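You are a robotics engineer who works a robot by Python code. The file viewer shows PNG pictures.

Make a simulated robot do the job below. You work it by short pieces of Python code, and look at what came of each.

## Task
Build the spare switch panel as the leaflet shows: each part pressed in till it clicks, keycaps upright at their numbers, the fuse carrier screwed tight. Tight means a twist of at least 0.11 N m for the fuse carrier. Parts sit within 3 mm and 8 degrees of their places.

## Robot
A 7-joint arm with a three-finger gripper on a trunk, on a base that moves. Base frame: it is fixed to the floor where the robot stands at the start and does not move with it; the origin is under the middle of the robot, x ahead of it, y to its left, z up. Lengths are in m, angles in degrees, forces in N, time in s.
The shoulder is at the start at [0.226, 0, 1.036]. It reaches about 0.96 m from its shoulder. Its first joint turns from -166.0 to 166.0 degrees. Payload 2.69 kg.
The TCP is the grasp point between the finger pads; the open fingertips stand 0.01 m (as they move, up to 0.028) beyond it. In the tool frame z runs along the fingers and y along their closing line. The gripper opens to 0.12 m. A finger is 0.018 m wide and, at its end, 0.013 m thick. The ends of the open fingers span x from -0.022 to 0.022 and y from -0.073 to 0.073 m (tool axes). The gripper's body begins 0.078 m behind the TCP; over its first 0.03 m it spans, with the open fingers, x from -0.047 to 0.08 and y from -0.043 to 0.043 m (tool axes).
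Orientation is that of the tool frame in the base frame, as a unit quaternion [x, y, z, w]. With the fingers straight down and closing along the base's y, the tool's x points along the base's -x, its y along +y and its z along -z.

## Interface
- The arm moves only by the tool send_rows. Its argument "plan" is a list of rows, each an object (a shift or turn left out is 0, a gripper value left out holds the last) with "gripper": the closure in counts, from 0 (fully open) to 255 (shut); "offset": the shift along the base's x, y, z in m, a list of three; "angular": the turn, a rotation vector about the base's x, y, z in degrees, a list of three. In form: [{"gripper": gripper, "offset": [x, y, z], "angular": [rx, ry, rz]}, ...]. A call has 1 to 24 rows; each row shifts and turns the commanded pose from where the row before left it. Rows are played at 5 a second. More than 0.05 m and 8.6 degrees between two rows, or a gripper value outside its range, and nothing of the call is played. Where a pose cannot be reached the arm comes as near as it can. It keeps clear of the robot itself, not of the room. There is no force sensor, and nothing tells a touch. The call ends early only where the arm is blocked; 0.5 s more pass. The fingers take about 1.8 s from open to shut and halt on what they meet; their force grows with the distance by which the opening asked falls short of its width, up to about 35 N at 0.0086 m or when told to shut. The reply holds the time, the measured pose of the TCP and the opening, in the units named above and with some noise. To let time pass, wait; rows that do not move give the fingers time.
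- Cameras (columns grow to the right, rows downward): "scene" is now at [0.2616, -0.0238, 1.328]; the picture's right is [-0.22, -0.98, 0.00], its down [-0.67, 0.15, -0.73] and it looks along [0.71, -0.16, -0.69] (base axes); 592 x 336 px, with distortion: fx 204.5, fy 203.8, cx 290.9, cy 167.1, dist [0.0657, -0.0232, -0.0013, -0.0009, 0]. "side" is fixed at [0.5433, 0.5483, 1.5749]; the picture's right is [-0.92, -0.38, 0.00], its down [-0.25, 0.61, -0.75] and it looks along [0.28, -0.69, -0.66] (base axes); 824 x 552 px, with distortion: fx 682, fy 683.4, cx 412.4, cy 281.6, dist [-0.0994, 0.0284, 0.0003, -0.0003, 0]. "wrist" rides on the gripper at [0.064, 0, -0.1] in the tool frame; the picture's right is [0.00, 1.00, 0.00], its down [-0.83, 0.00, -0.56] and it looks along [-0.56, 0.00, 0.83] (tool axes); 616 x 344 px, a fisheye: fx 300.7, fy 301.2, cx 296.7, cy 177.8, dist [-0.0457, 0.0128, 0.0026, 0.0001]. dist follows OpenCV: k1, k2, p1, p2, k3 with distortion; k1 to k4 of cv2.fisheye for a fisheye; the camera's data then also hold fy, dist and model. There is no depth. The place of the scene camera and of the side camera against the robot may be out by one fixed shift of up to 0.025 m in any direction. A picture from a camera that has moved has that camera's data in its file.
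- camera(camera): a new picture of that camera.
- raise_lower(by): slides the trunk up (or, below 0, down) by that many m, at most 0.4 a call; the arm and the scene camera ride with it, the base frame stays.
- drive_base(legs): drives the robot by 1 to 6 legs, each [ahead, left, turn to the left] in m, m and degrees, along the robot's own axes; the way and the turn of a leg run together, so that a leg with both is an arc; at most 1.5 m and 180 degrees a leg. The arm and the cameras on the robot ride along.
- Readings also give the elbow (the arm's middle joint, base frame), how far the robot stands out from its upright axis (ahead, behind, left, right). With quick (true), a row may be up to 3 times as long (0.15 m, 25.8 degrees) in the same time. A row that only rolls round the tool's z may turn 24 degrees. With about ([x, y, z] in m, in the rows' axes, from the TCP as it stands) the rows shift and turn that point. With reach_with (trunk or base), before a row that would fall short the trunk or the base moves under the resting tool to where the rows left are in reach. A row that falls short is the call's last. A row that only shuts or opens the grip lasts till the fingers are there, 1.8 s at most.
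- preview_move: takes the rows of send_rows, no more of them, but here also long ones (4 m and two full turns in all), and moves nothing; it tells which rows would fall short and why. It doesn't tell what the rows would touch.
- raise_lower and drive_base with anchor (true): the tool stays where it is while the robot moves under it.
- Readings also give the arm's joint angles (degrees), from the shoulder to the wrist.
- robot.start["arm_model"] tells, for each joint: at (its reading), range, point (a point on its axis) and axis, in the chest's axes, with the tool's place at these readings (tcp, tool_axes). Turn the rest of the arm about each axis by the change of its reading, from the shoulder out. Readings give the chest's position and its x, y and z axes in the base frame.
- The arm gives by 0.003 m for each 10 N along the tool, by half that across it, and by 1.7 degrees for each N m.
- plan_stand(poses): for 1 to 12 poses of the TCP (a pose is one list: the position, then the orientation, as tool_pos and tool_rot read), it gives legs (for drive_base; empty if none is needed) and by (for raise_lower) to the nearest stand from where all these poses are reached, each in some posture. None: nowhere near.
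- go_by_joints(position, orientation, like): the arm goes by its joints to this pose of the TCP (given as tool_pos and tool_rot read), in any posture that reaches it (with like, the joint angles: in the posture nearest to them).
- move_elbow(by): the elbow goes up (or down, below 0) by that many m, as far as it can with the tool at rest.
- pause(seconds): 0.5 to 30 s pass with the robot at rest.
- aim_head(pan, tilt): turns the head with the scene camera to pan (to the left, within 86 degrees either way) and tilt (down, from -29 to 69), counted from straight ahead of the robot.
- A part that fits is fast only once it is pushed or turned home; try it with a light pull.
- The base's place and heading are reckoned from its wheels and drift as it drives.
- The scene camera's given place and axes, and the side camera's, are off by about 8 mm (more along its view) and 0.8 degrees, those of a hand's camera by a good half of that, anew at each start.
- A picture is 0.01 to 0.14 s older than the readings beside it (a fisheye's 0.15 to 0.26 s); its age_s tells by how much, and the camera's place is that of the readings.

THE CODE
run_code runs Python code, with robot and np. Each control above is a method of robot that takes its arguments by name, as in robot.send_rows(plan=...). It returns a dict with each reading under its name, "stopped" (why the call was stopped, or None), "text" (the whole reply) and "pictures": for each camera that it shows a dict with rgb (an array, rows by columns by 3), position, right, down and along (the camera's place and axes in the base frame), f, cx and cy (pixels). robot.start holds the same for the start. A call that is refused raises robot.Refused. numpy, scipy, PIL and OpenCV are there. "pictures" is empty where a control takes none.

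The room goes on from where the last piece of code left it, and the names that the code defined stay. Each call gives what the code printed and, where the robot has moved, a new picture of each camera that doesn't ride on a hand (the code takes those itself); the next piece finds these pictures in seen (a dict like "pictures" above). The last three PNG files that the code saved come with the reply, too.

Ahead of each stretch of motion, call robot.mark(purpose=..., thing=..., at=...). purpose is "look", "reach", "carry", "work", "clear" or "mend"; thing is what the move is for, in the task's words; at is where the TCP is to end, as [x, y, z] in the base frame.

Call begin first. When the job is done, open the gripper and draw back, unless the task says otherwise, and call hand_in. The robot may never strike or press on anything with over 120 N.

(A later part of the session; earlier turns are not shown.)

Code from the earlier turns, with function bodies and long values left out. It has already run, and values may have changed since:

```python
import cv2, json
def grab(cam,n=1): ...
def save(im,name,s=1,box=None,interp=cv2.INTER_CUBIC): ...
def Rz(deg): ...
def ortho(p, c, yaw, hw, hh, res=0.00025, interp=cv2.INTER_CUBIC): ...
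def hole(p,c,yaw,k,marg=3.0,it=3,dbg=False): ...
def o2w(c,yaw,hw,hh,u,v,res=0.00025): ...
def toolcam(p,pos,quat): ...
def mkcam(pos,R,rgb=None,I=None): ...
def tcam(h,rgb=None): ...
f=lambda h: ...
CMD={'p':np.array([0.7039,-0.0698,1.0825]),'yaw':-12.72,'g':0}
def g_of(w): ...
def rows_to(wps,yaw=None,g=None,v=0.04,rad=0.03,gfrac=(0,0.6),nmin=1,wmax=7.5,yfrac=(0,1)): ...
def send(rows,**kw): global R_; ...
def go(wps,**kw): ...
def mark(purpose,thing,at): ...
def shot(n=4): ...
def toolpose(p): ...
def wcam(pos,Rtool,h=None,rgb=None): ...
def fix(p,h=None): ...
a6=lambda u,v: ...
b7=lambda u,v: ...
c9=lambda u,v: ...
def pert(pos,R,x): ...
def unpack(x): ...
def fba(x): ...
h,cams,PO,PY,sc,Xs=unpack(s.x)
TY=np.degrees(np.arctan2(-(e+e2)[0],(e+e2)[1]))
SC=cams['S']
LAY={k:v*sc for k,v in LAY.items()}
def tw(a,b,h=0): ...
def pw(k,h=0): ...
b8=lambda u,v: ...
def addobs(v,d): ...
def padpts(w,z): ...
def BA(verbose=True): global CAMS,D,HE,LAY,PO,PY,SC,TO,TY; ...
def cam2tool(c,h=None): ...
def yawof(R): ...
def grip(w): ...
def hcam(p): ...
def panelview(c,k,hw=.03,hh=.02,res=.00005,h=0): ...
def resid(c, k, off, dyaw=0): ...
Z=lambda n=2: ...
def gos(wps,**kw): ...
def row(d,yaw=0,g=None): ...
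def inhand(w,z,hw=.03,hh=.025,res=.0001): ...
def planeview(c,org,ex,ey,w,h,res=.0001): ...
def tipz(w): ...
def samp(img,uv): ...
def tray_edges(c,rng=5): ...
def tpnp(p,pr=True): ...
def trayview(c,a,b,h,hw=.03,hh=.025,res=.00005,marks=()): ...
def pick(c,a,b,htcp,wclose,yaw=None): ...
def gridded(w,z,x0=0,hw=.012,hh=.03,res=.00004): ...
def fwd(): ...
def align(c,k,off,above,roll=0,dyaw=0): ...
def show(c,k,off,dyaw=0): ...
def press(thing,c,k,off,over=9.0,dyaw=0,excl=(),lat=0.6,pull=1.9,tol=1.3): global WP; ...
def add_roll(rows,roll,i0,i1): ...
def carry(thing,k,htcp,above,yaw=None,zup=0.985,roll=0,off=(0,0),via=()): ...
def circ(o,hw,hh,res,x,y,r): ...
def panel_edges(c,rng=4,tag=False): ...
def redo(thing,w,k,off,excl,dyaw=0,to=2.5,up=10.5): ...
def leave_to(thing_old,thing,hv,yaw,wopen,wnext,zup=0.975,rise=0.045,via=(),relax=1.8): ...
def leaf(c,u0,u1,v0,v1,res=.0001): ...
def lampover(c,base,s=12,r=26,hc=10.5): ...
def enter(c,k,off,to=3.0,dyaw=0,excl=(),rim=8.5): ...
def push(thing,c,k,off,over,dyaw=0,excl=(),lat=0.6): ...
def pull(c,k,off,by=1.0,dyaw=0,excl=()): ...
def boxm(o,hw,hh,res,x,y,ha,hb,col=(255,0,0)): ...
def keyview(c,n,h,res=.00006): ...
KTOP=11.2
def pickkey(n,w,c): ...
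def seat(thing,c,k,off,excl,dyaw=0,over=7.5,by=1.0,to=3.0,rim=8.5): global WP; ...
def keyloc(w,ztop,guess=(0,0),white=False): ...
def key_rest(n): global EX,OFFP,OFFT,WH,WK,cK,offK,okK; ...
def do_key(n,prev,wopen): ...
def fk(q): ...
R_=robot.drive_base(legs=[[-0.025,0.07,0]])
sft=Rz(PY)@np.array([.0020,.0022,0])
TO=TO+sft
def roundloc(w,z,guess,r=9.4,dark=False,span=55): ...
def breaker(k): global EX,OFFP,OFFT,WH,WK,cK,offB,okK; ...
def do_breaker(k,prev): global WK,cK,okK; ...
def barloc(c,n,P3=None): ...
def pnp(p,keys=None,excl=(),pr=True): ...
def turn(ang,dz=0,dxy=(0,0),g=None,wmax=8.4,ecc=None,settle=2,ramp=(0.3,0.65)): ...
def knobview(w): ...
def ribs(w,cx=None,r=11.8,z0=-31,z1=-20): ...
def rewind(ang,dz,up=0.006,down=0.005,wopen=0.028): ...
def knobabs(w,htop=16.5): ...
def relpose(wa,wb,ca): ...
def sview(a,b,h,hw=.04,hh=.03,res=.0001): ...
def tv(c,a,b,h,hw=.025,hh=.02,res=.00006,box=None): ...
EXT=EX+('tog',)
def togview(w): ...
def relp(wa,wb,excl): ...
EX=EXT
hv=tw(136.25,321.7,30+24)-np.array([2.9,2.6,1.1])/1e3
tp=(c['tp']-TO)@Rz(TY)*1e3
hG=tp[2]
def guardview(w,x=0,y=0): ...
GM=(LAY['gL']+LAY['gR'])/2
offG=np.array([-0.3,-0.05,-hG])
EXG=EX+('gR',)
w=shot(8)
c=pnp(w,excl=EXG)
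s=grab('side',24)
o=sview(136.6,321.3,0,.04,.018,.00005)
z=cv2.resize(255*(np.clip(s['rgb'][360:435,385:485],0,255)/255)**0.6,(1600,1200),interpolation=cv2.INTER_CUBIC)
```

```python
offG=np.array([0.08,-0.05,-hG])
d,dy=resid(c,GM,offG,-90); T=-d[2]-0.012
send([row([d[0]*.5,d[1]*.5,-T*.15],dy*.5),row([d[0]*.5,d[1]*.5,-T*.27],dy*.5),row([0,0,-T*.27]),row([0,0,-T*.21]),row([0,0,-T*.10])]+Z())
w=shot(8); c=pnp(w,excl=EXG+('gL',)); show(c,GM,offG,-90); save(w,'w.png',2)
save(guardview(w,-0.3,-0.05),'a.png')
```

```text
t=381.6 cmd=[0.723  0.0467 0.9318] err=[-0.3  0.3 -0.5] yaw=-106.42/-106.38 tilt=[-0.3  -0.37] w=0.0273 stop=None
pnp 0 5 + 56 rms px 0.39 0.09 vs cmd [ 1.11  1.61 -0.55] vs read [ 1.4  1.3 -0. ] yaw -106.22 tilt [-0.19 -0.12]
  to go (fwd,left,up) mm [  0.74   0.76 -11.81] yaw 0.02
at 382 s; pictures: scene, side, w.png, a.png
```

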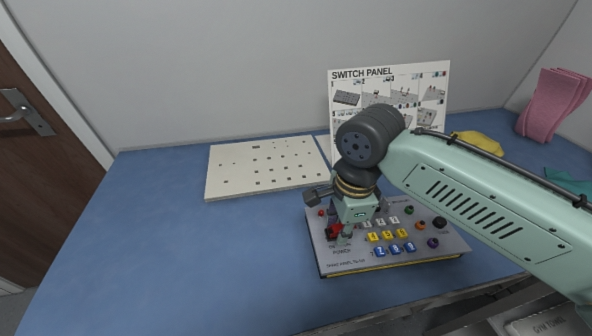

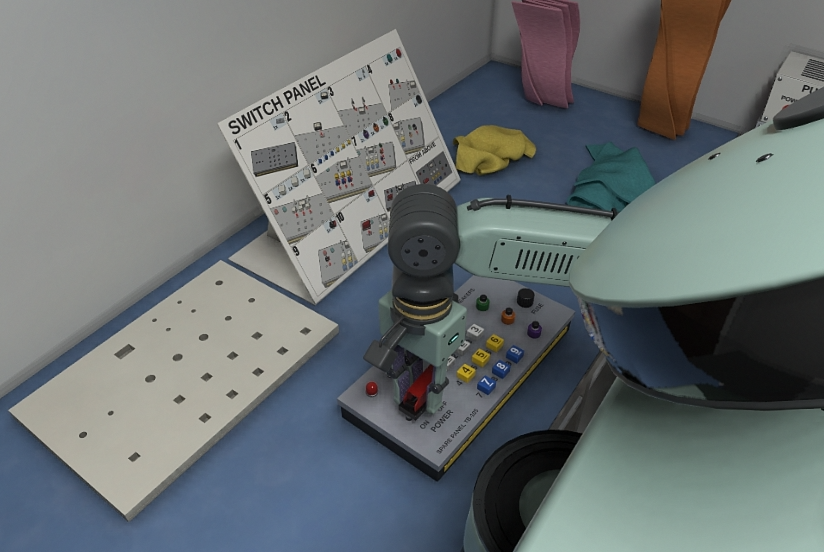

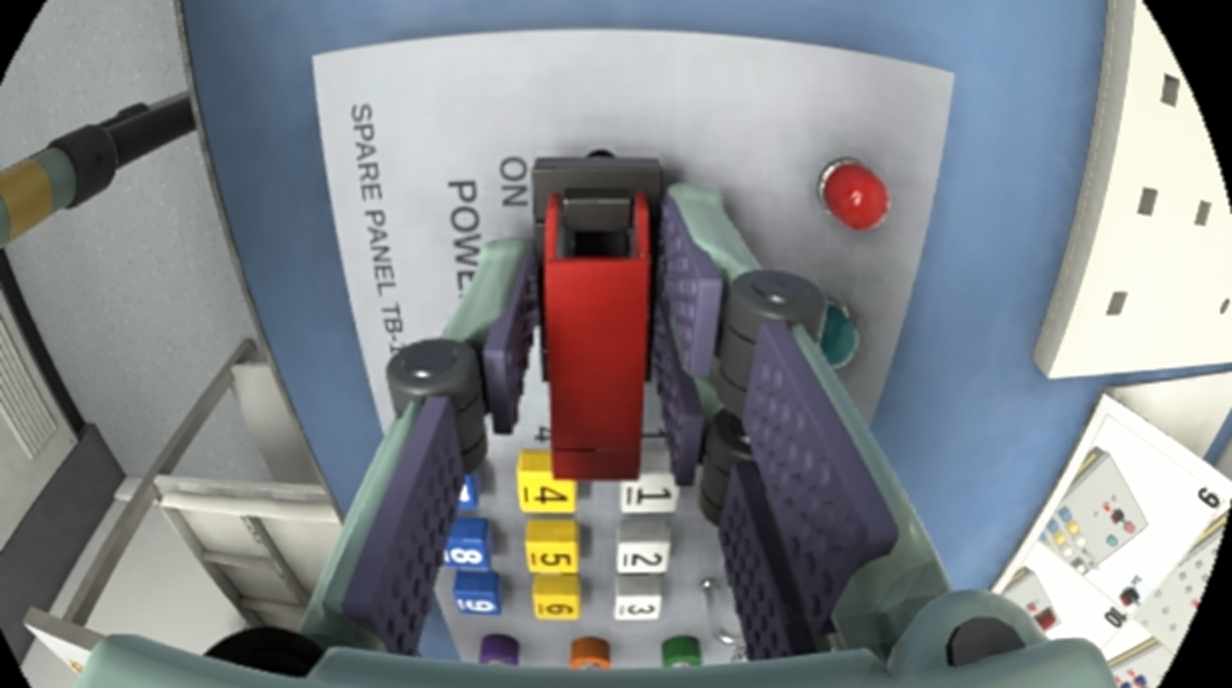

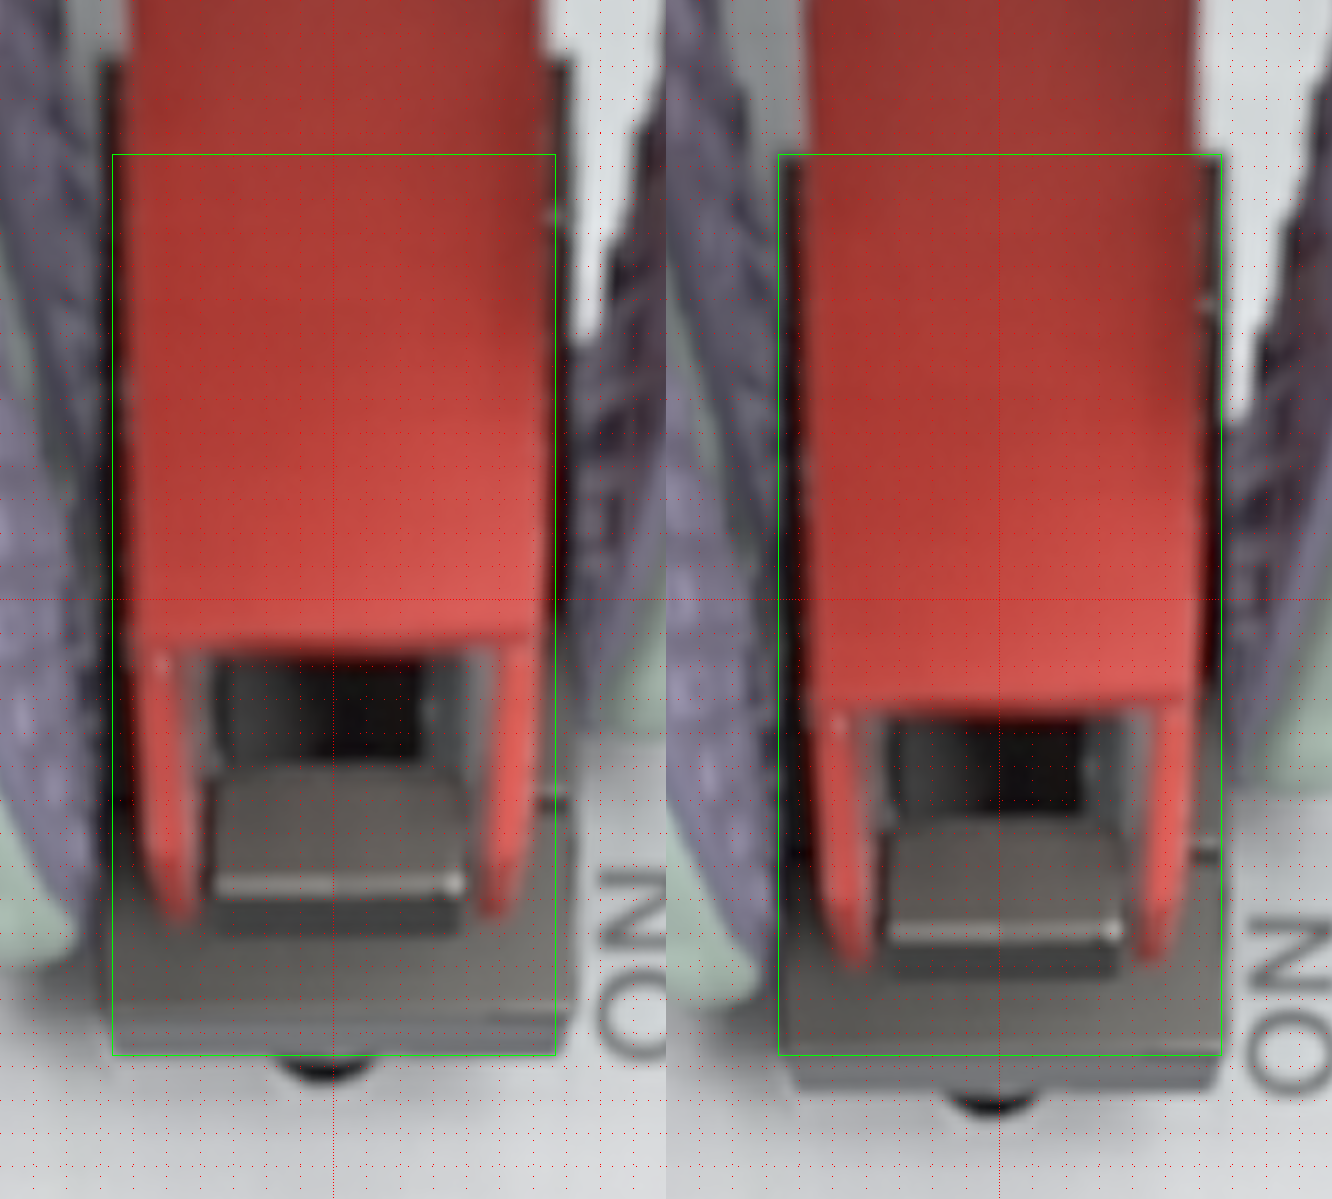

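```python
EXG=EX+('gR','gL'); offG=np.array([0.0,-0.02,-hG])
w,c,ok=seat('switch guard',c,GM,offG,EXG,dyaw=-90); print(ok)
save(guardview(w,-0.3,-0.05),'a.png'); save(w,'w.png',2)
try: relp(WP,w,EXG)
except Exception as e: print(e)
```

```text
t=383.3 cmd=[0.7239 0.0472 0.923 ] err=[-0.3  0.5 -0.1] yaw=-106.42/-106.35 tilt=[-0.23 -0.46] w=0.0273 stop=None
pnp 0 4 + 50 rms px 0.18 0.10 vs cmd [ 1.15  2.12 -0.29] vs read [ 1.4  1.6 -0.2] yaw -106.23 tilt [-0.1  -0.31]
  to go (fwd,left,up) mm [ 0.02 -0.41 -3.26] yaw 0.04
t=384.6 cmd=[0.7238 0.0469 0.912 ] err=[-0.5  0.5  8.1] yaw=-106.42/-106.35 tilt=[-0.05 -0.32] w=0.0273 stop=None
pnp 0 5 + 48 rms px 0.18 0.08 vs cmd [1.14 1.71 7.57] vs read [ 1.7  1.3 -0.6] yaw -106.27 tilt [-0.03 -0.05]
  to go (fwd,left,up) mm [-0.1   0.08 -0.07] yaw 0.08
t=385.7 cmd=[0.7238 0.0469 0.9205] err=[-0.5  0.4 -0.4] yaw=-106.42/-106.35 tilt=[-0.05 -0.32] w=0.0273 stop=None
pnp 0 5 + 50 rms px 0.09 0.10 vs cmd [ 1.24  1.93 -1.01] vs read [ 1.8  1.6 -0.6] yaw -106.25 tilt [-0.11 -0.  ]
  moved in pull [-0.01  0.25 -0.01] LOOSE?
False
118 res px 0.024 seat point shift [-0.005  0.004  0.014] rot [0.052 0.036 0.037]
at 386 s; pictures: scene, side, a.png, w.png
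```

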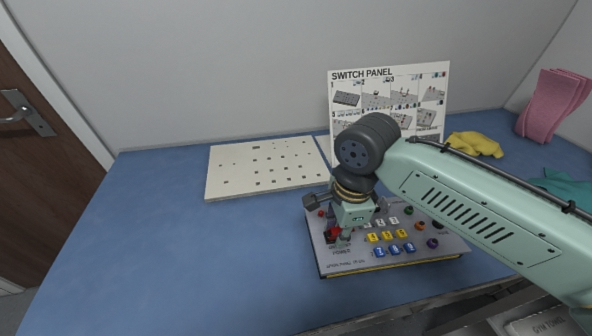

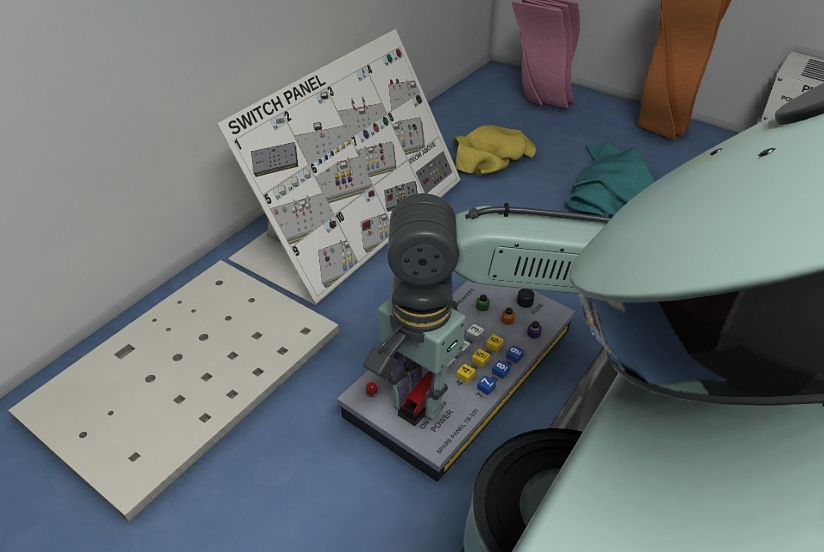

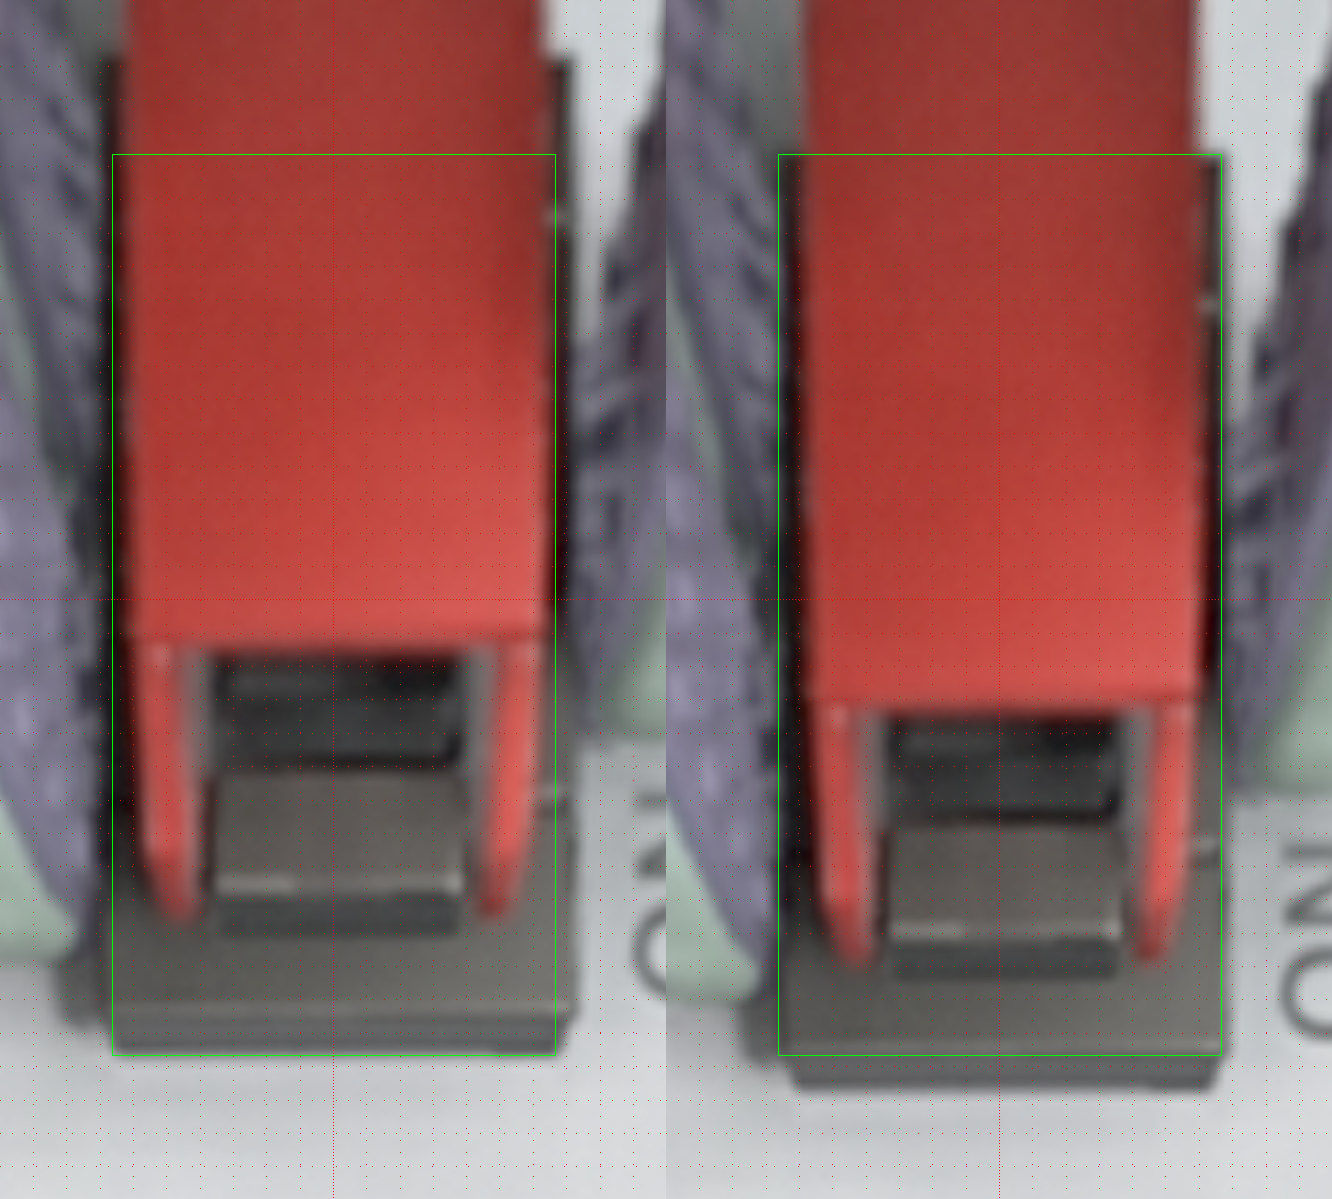

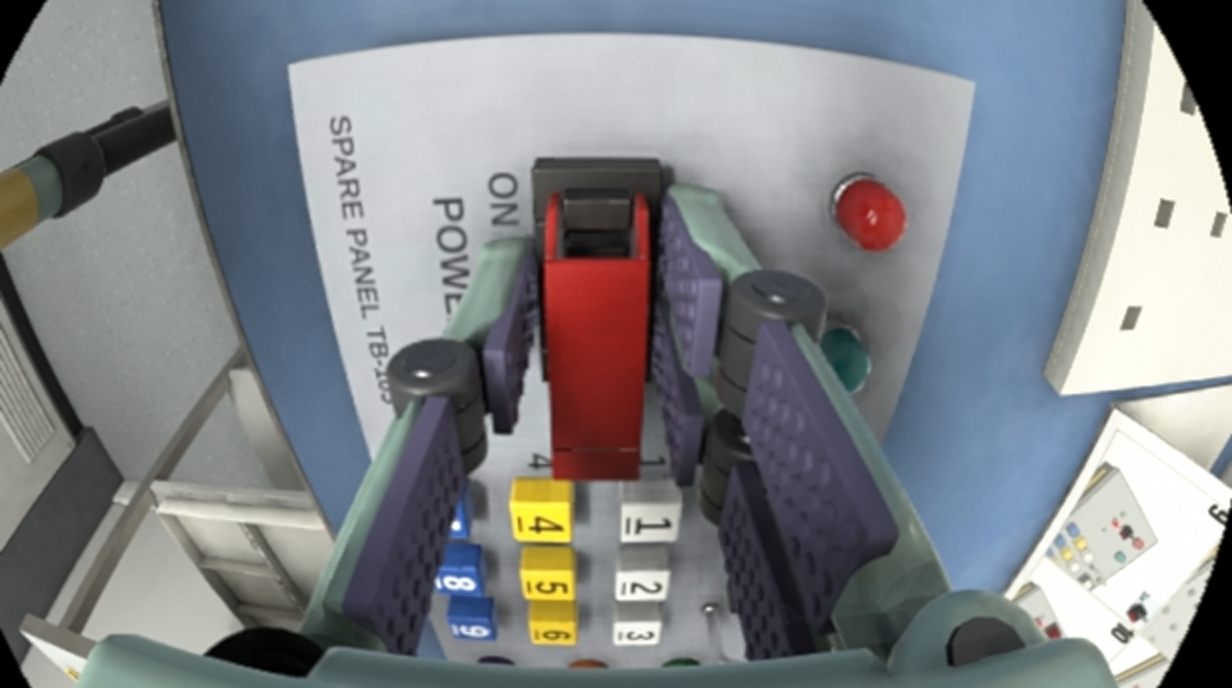

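```python
p0=CMD['p'].copy(); end=p0+[0,-0.01,0.14]
mark('clear','switch guard',end)
rows=[row([0,0,-.0008]),row([0,0,0],g=g_of(0.042)),row([0,0,0]),row([0,0,.003]),row([0,0,.010]),row([0,0,.018]),row([0,0,.024]),row([0,-.002,.026],g=0),row([0,-.003,.024]),row([0,-.003,.019]),row([0,-.002,.011]),row([0,0,.005])]
print(robot.preview_move(plan=rows)['text'])
send(rows+Z(2))
w=shot(12); save(w,'w.png',2.4); WE=w
EX=EXG; c=pnp(w,excl=EX); cE=c
s=grab('side',20); save(255*(np.clip(s['rgb'],0,255)/255)**0.75,'a.png',5,(325,255,590,490))
```

```text
every row is in reach
t=389.2 cmd=[0.7238 0.0369 1.0597] err=[ 1.2 -0.8  1.5] yaw=-106.42/-106.35 tilt=[ 0.11 -0.34] w=0.1198 stop=None
pnp 1 0 + 164 rms px 0.59 0.14 vs cmd [2.4  3.76 0.31] vs read [ 1.2  4.6 -1.1] yaw -106.20 tilt [ 0.15 -0.28]
at 389 s; pictures: scene, side, w.png, a.png
```

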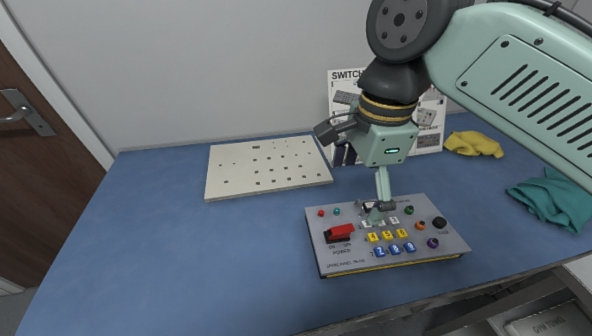

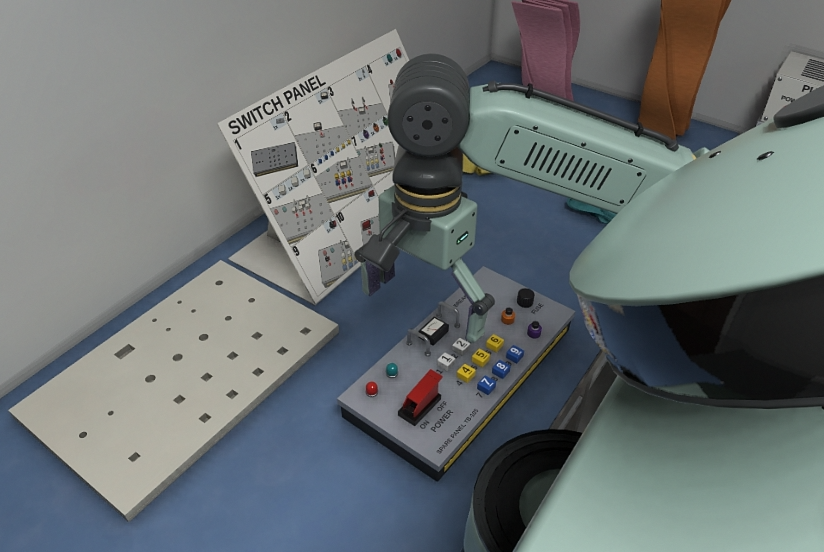

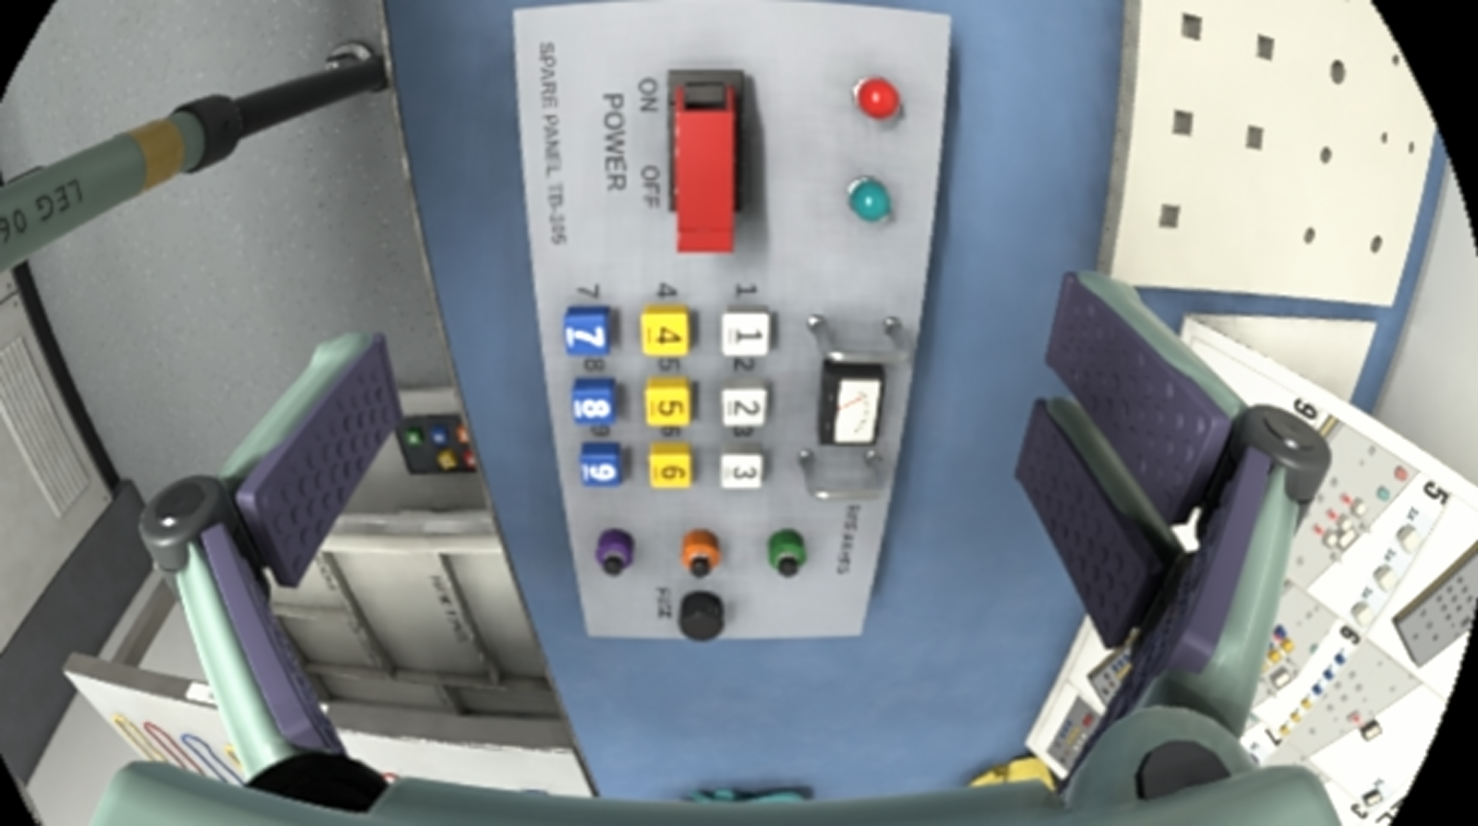

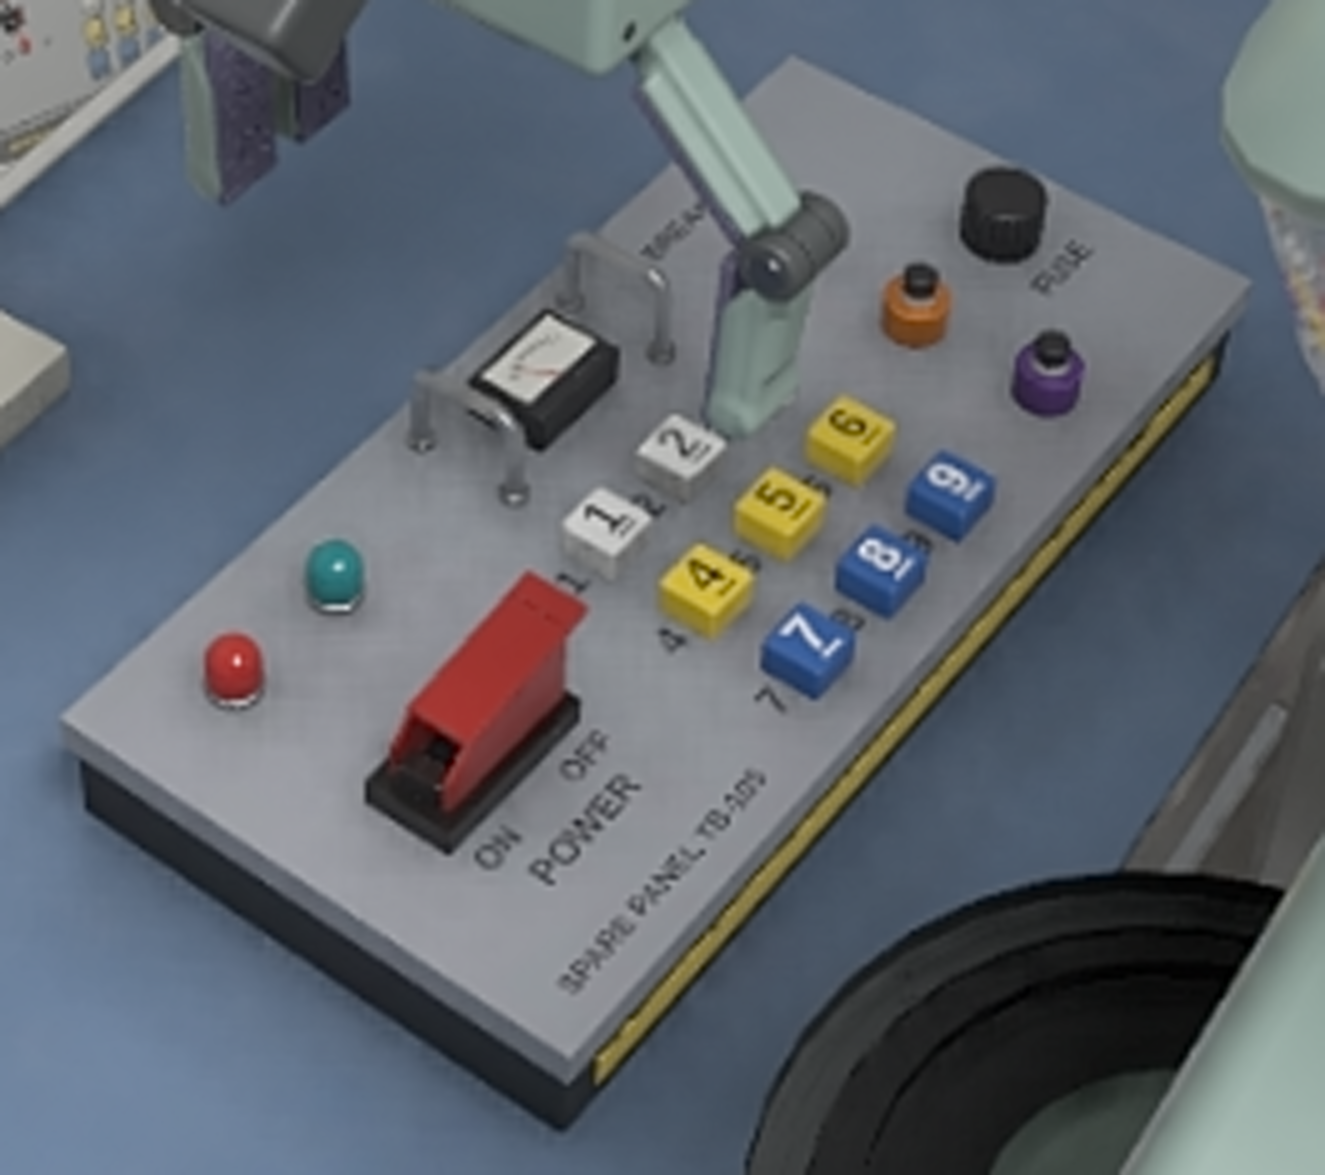

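```python
cs=dict(SC,rgb=s['rgb']); print(KTOP)
def ov(c,h,shift,keys,res=.00014):
    o=ortho(c,pw([-15,-20],h)-shift,PY,.085,.075,res)[0]; o=255*(np.clip(o,0,255)/255)**0.75
    for k in keys:
        a,b=LAY[k]-[-15,-20]; boxm(o,.085,.075,res,a,b,9.4,9.4,(255,0,0))
    return o
ks=['k%d'%i for i in range(1,10)]
save(np.hstack([ov(cs,KTOP,sft,ks),ov(cE,KTOP,0*sft,ks)]),'a.png',0.7)
def base(c,k,r,shift):
    o=ortho(c,pw(k)-shift,PY,.02,.02,.00016)[0]; o=255*(np.clip(o,0,255)/255)**0.7; return circ(o,.02,.02,.00016,0,0,r)
it=[('red',8.2),('teal',8.2),('green',9.5),('orange',9.5),('purple',9.5),('fuse',11.9)]
save(np.vstack([np.hstack([base(cs,k,r,sft) for k,r in it]),np.hstack([base(cE,k,r,0*sft) for k,r in it])]),'b.png')
o=ortho(cE,pw([-10,0],8),PY,.18,.095,.00024)[0]; save(o,'c.png')
```

```text
11.2
at 389 s; pictures: a.png, b.png, c.png
```

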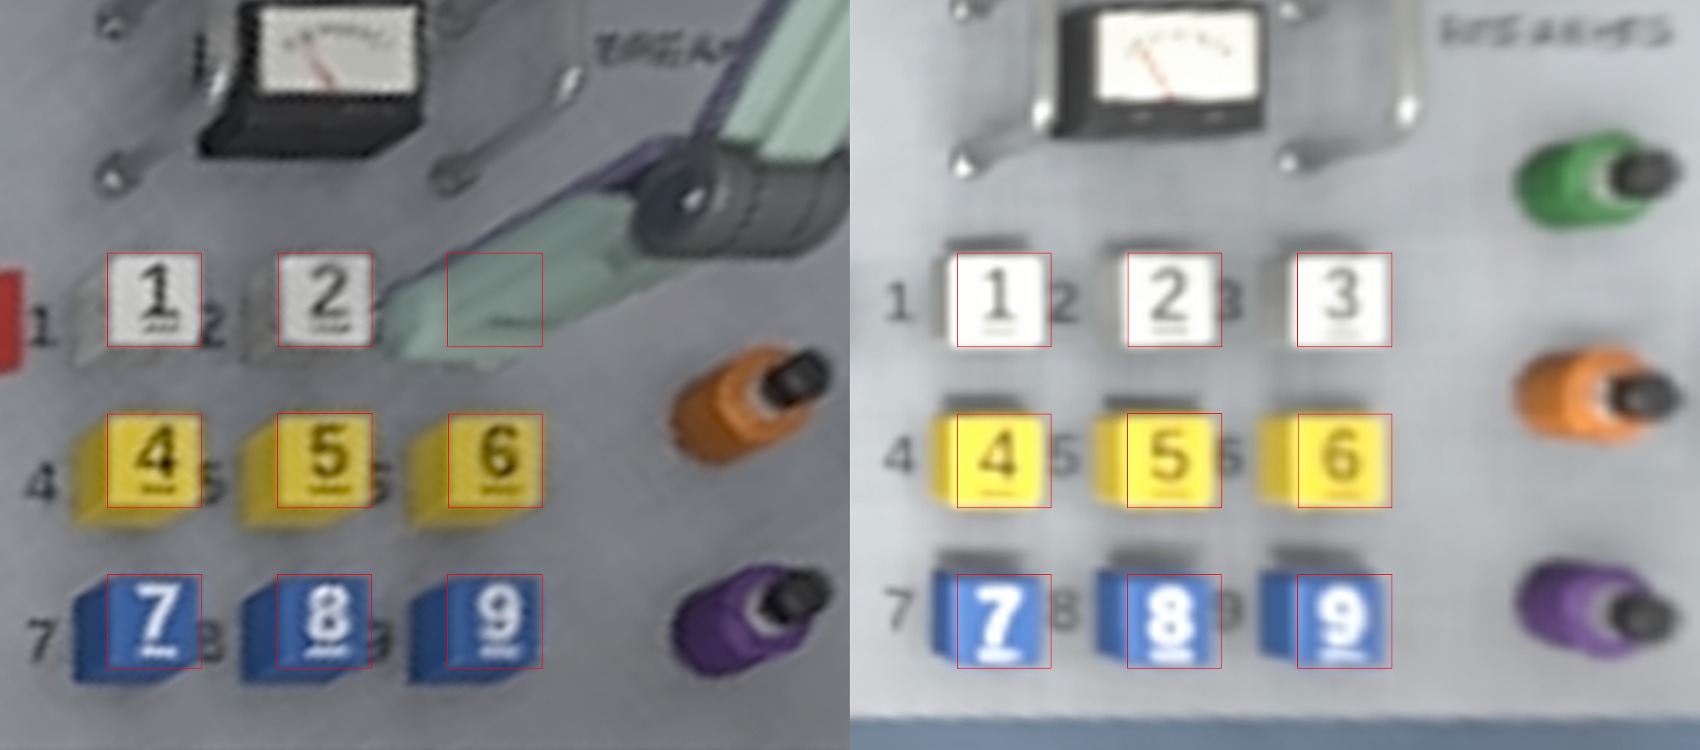

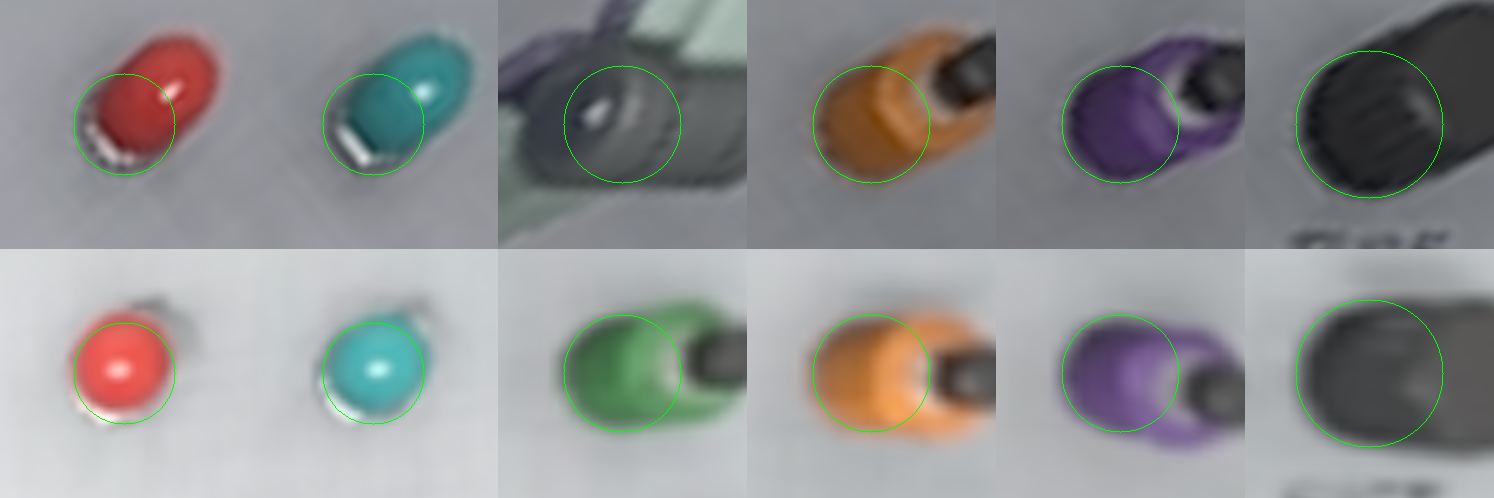

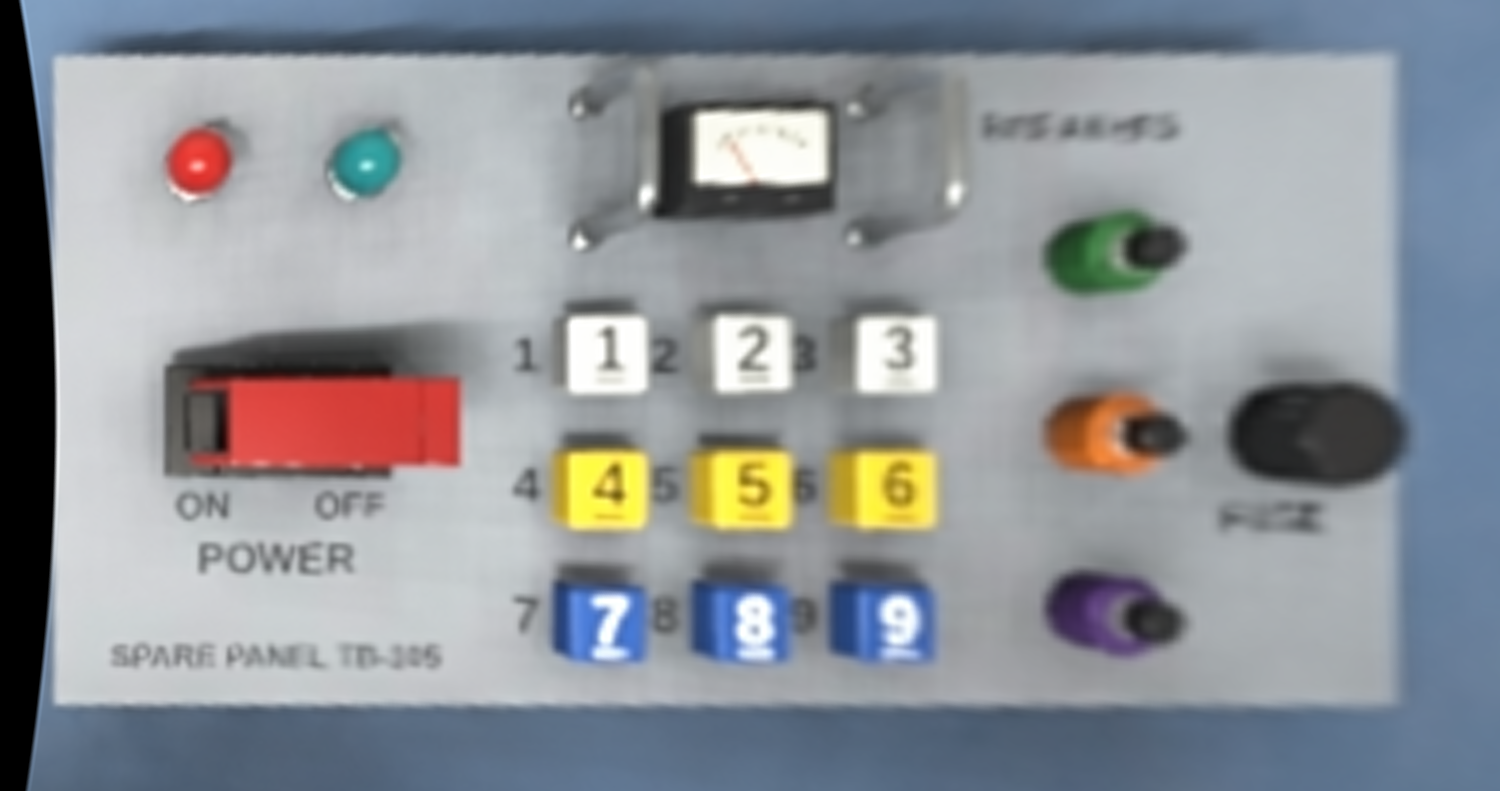

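Request:
hand_in()

```text
Handed in.
```

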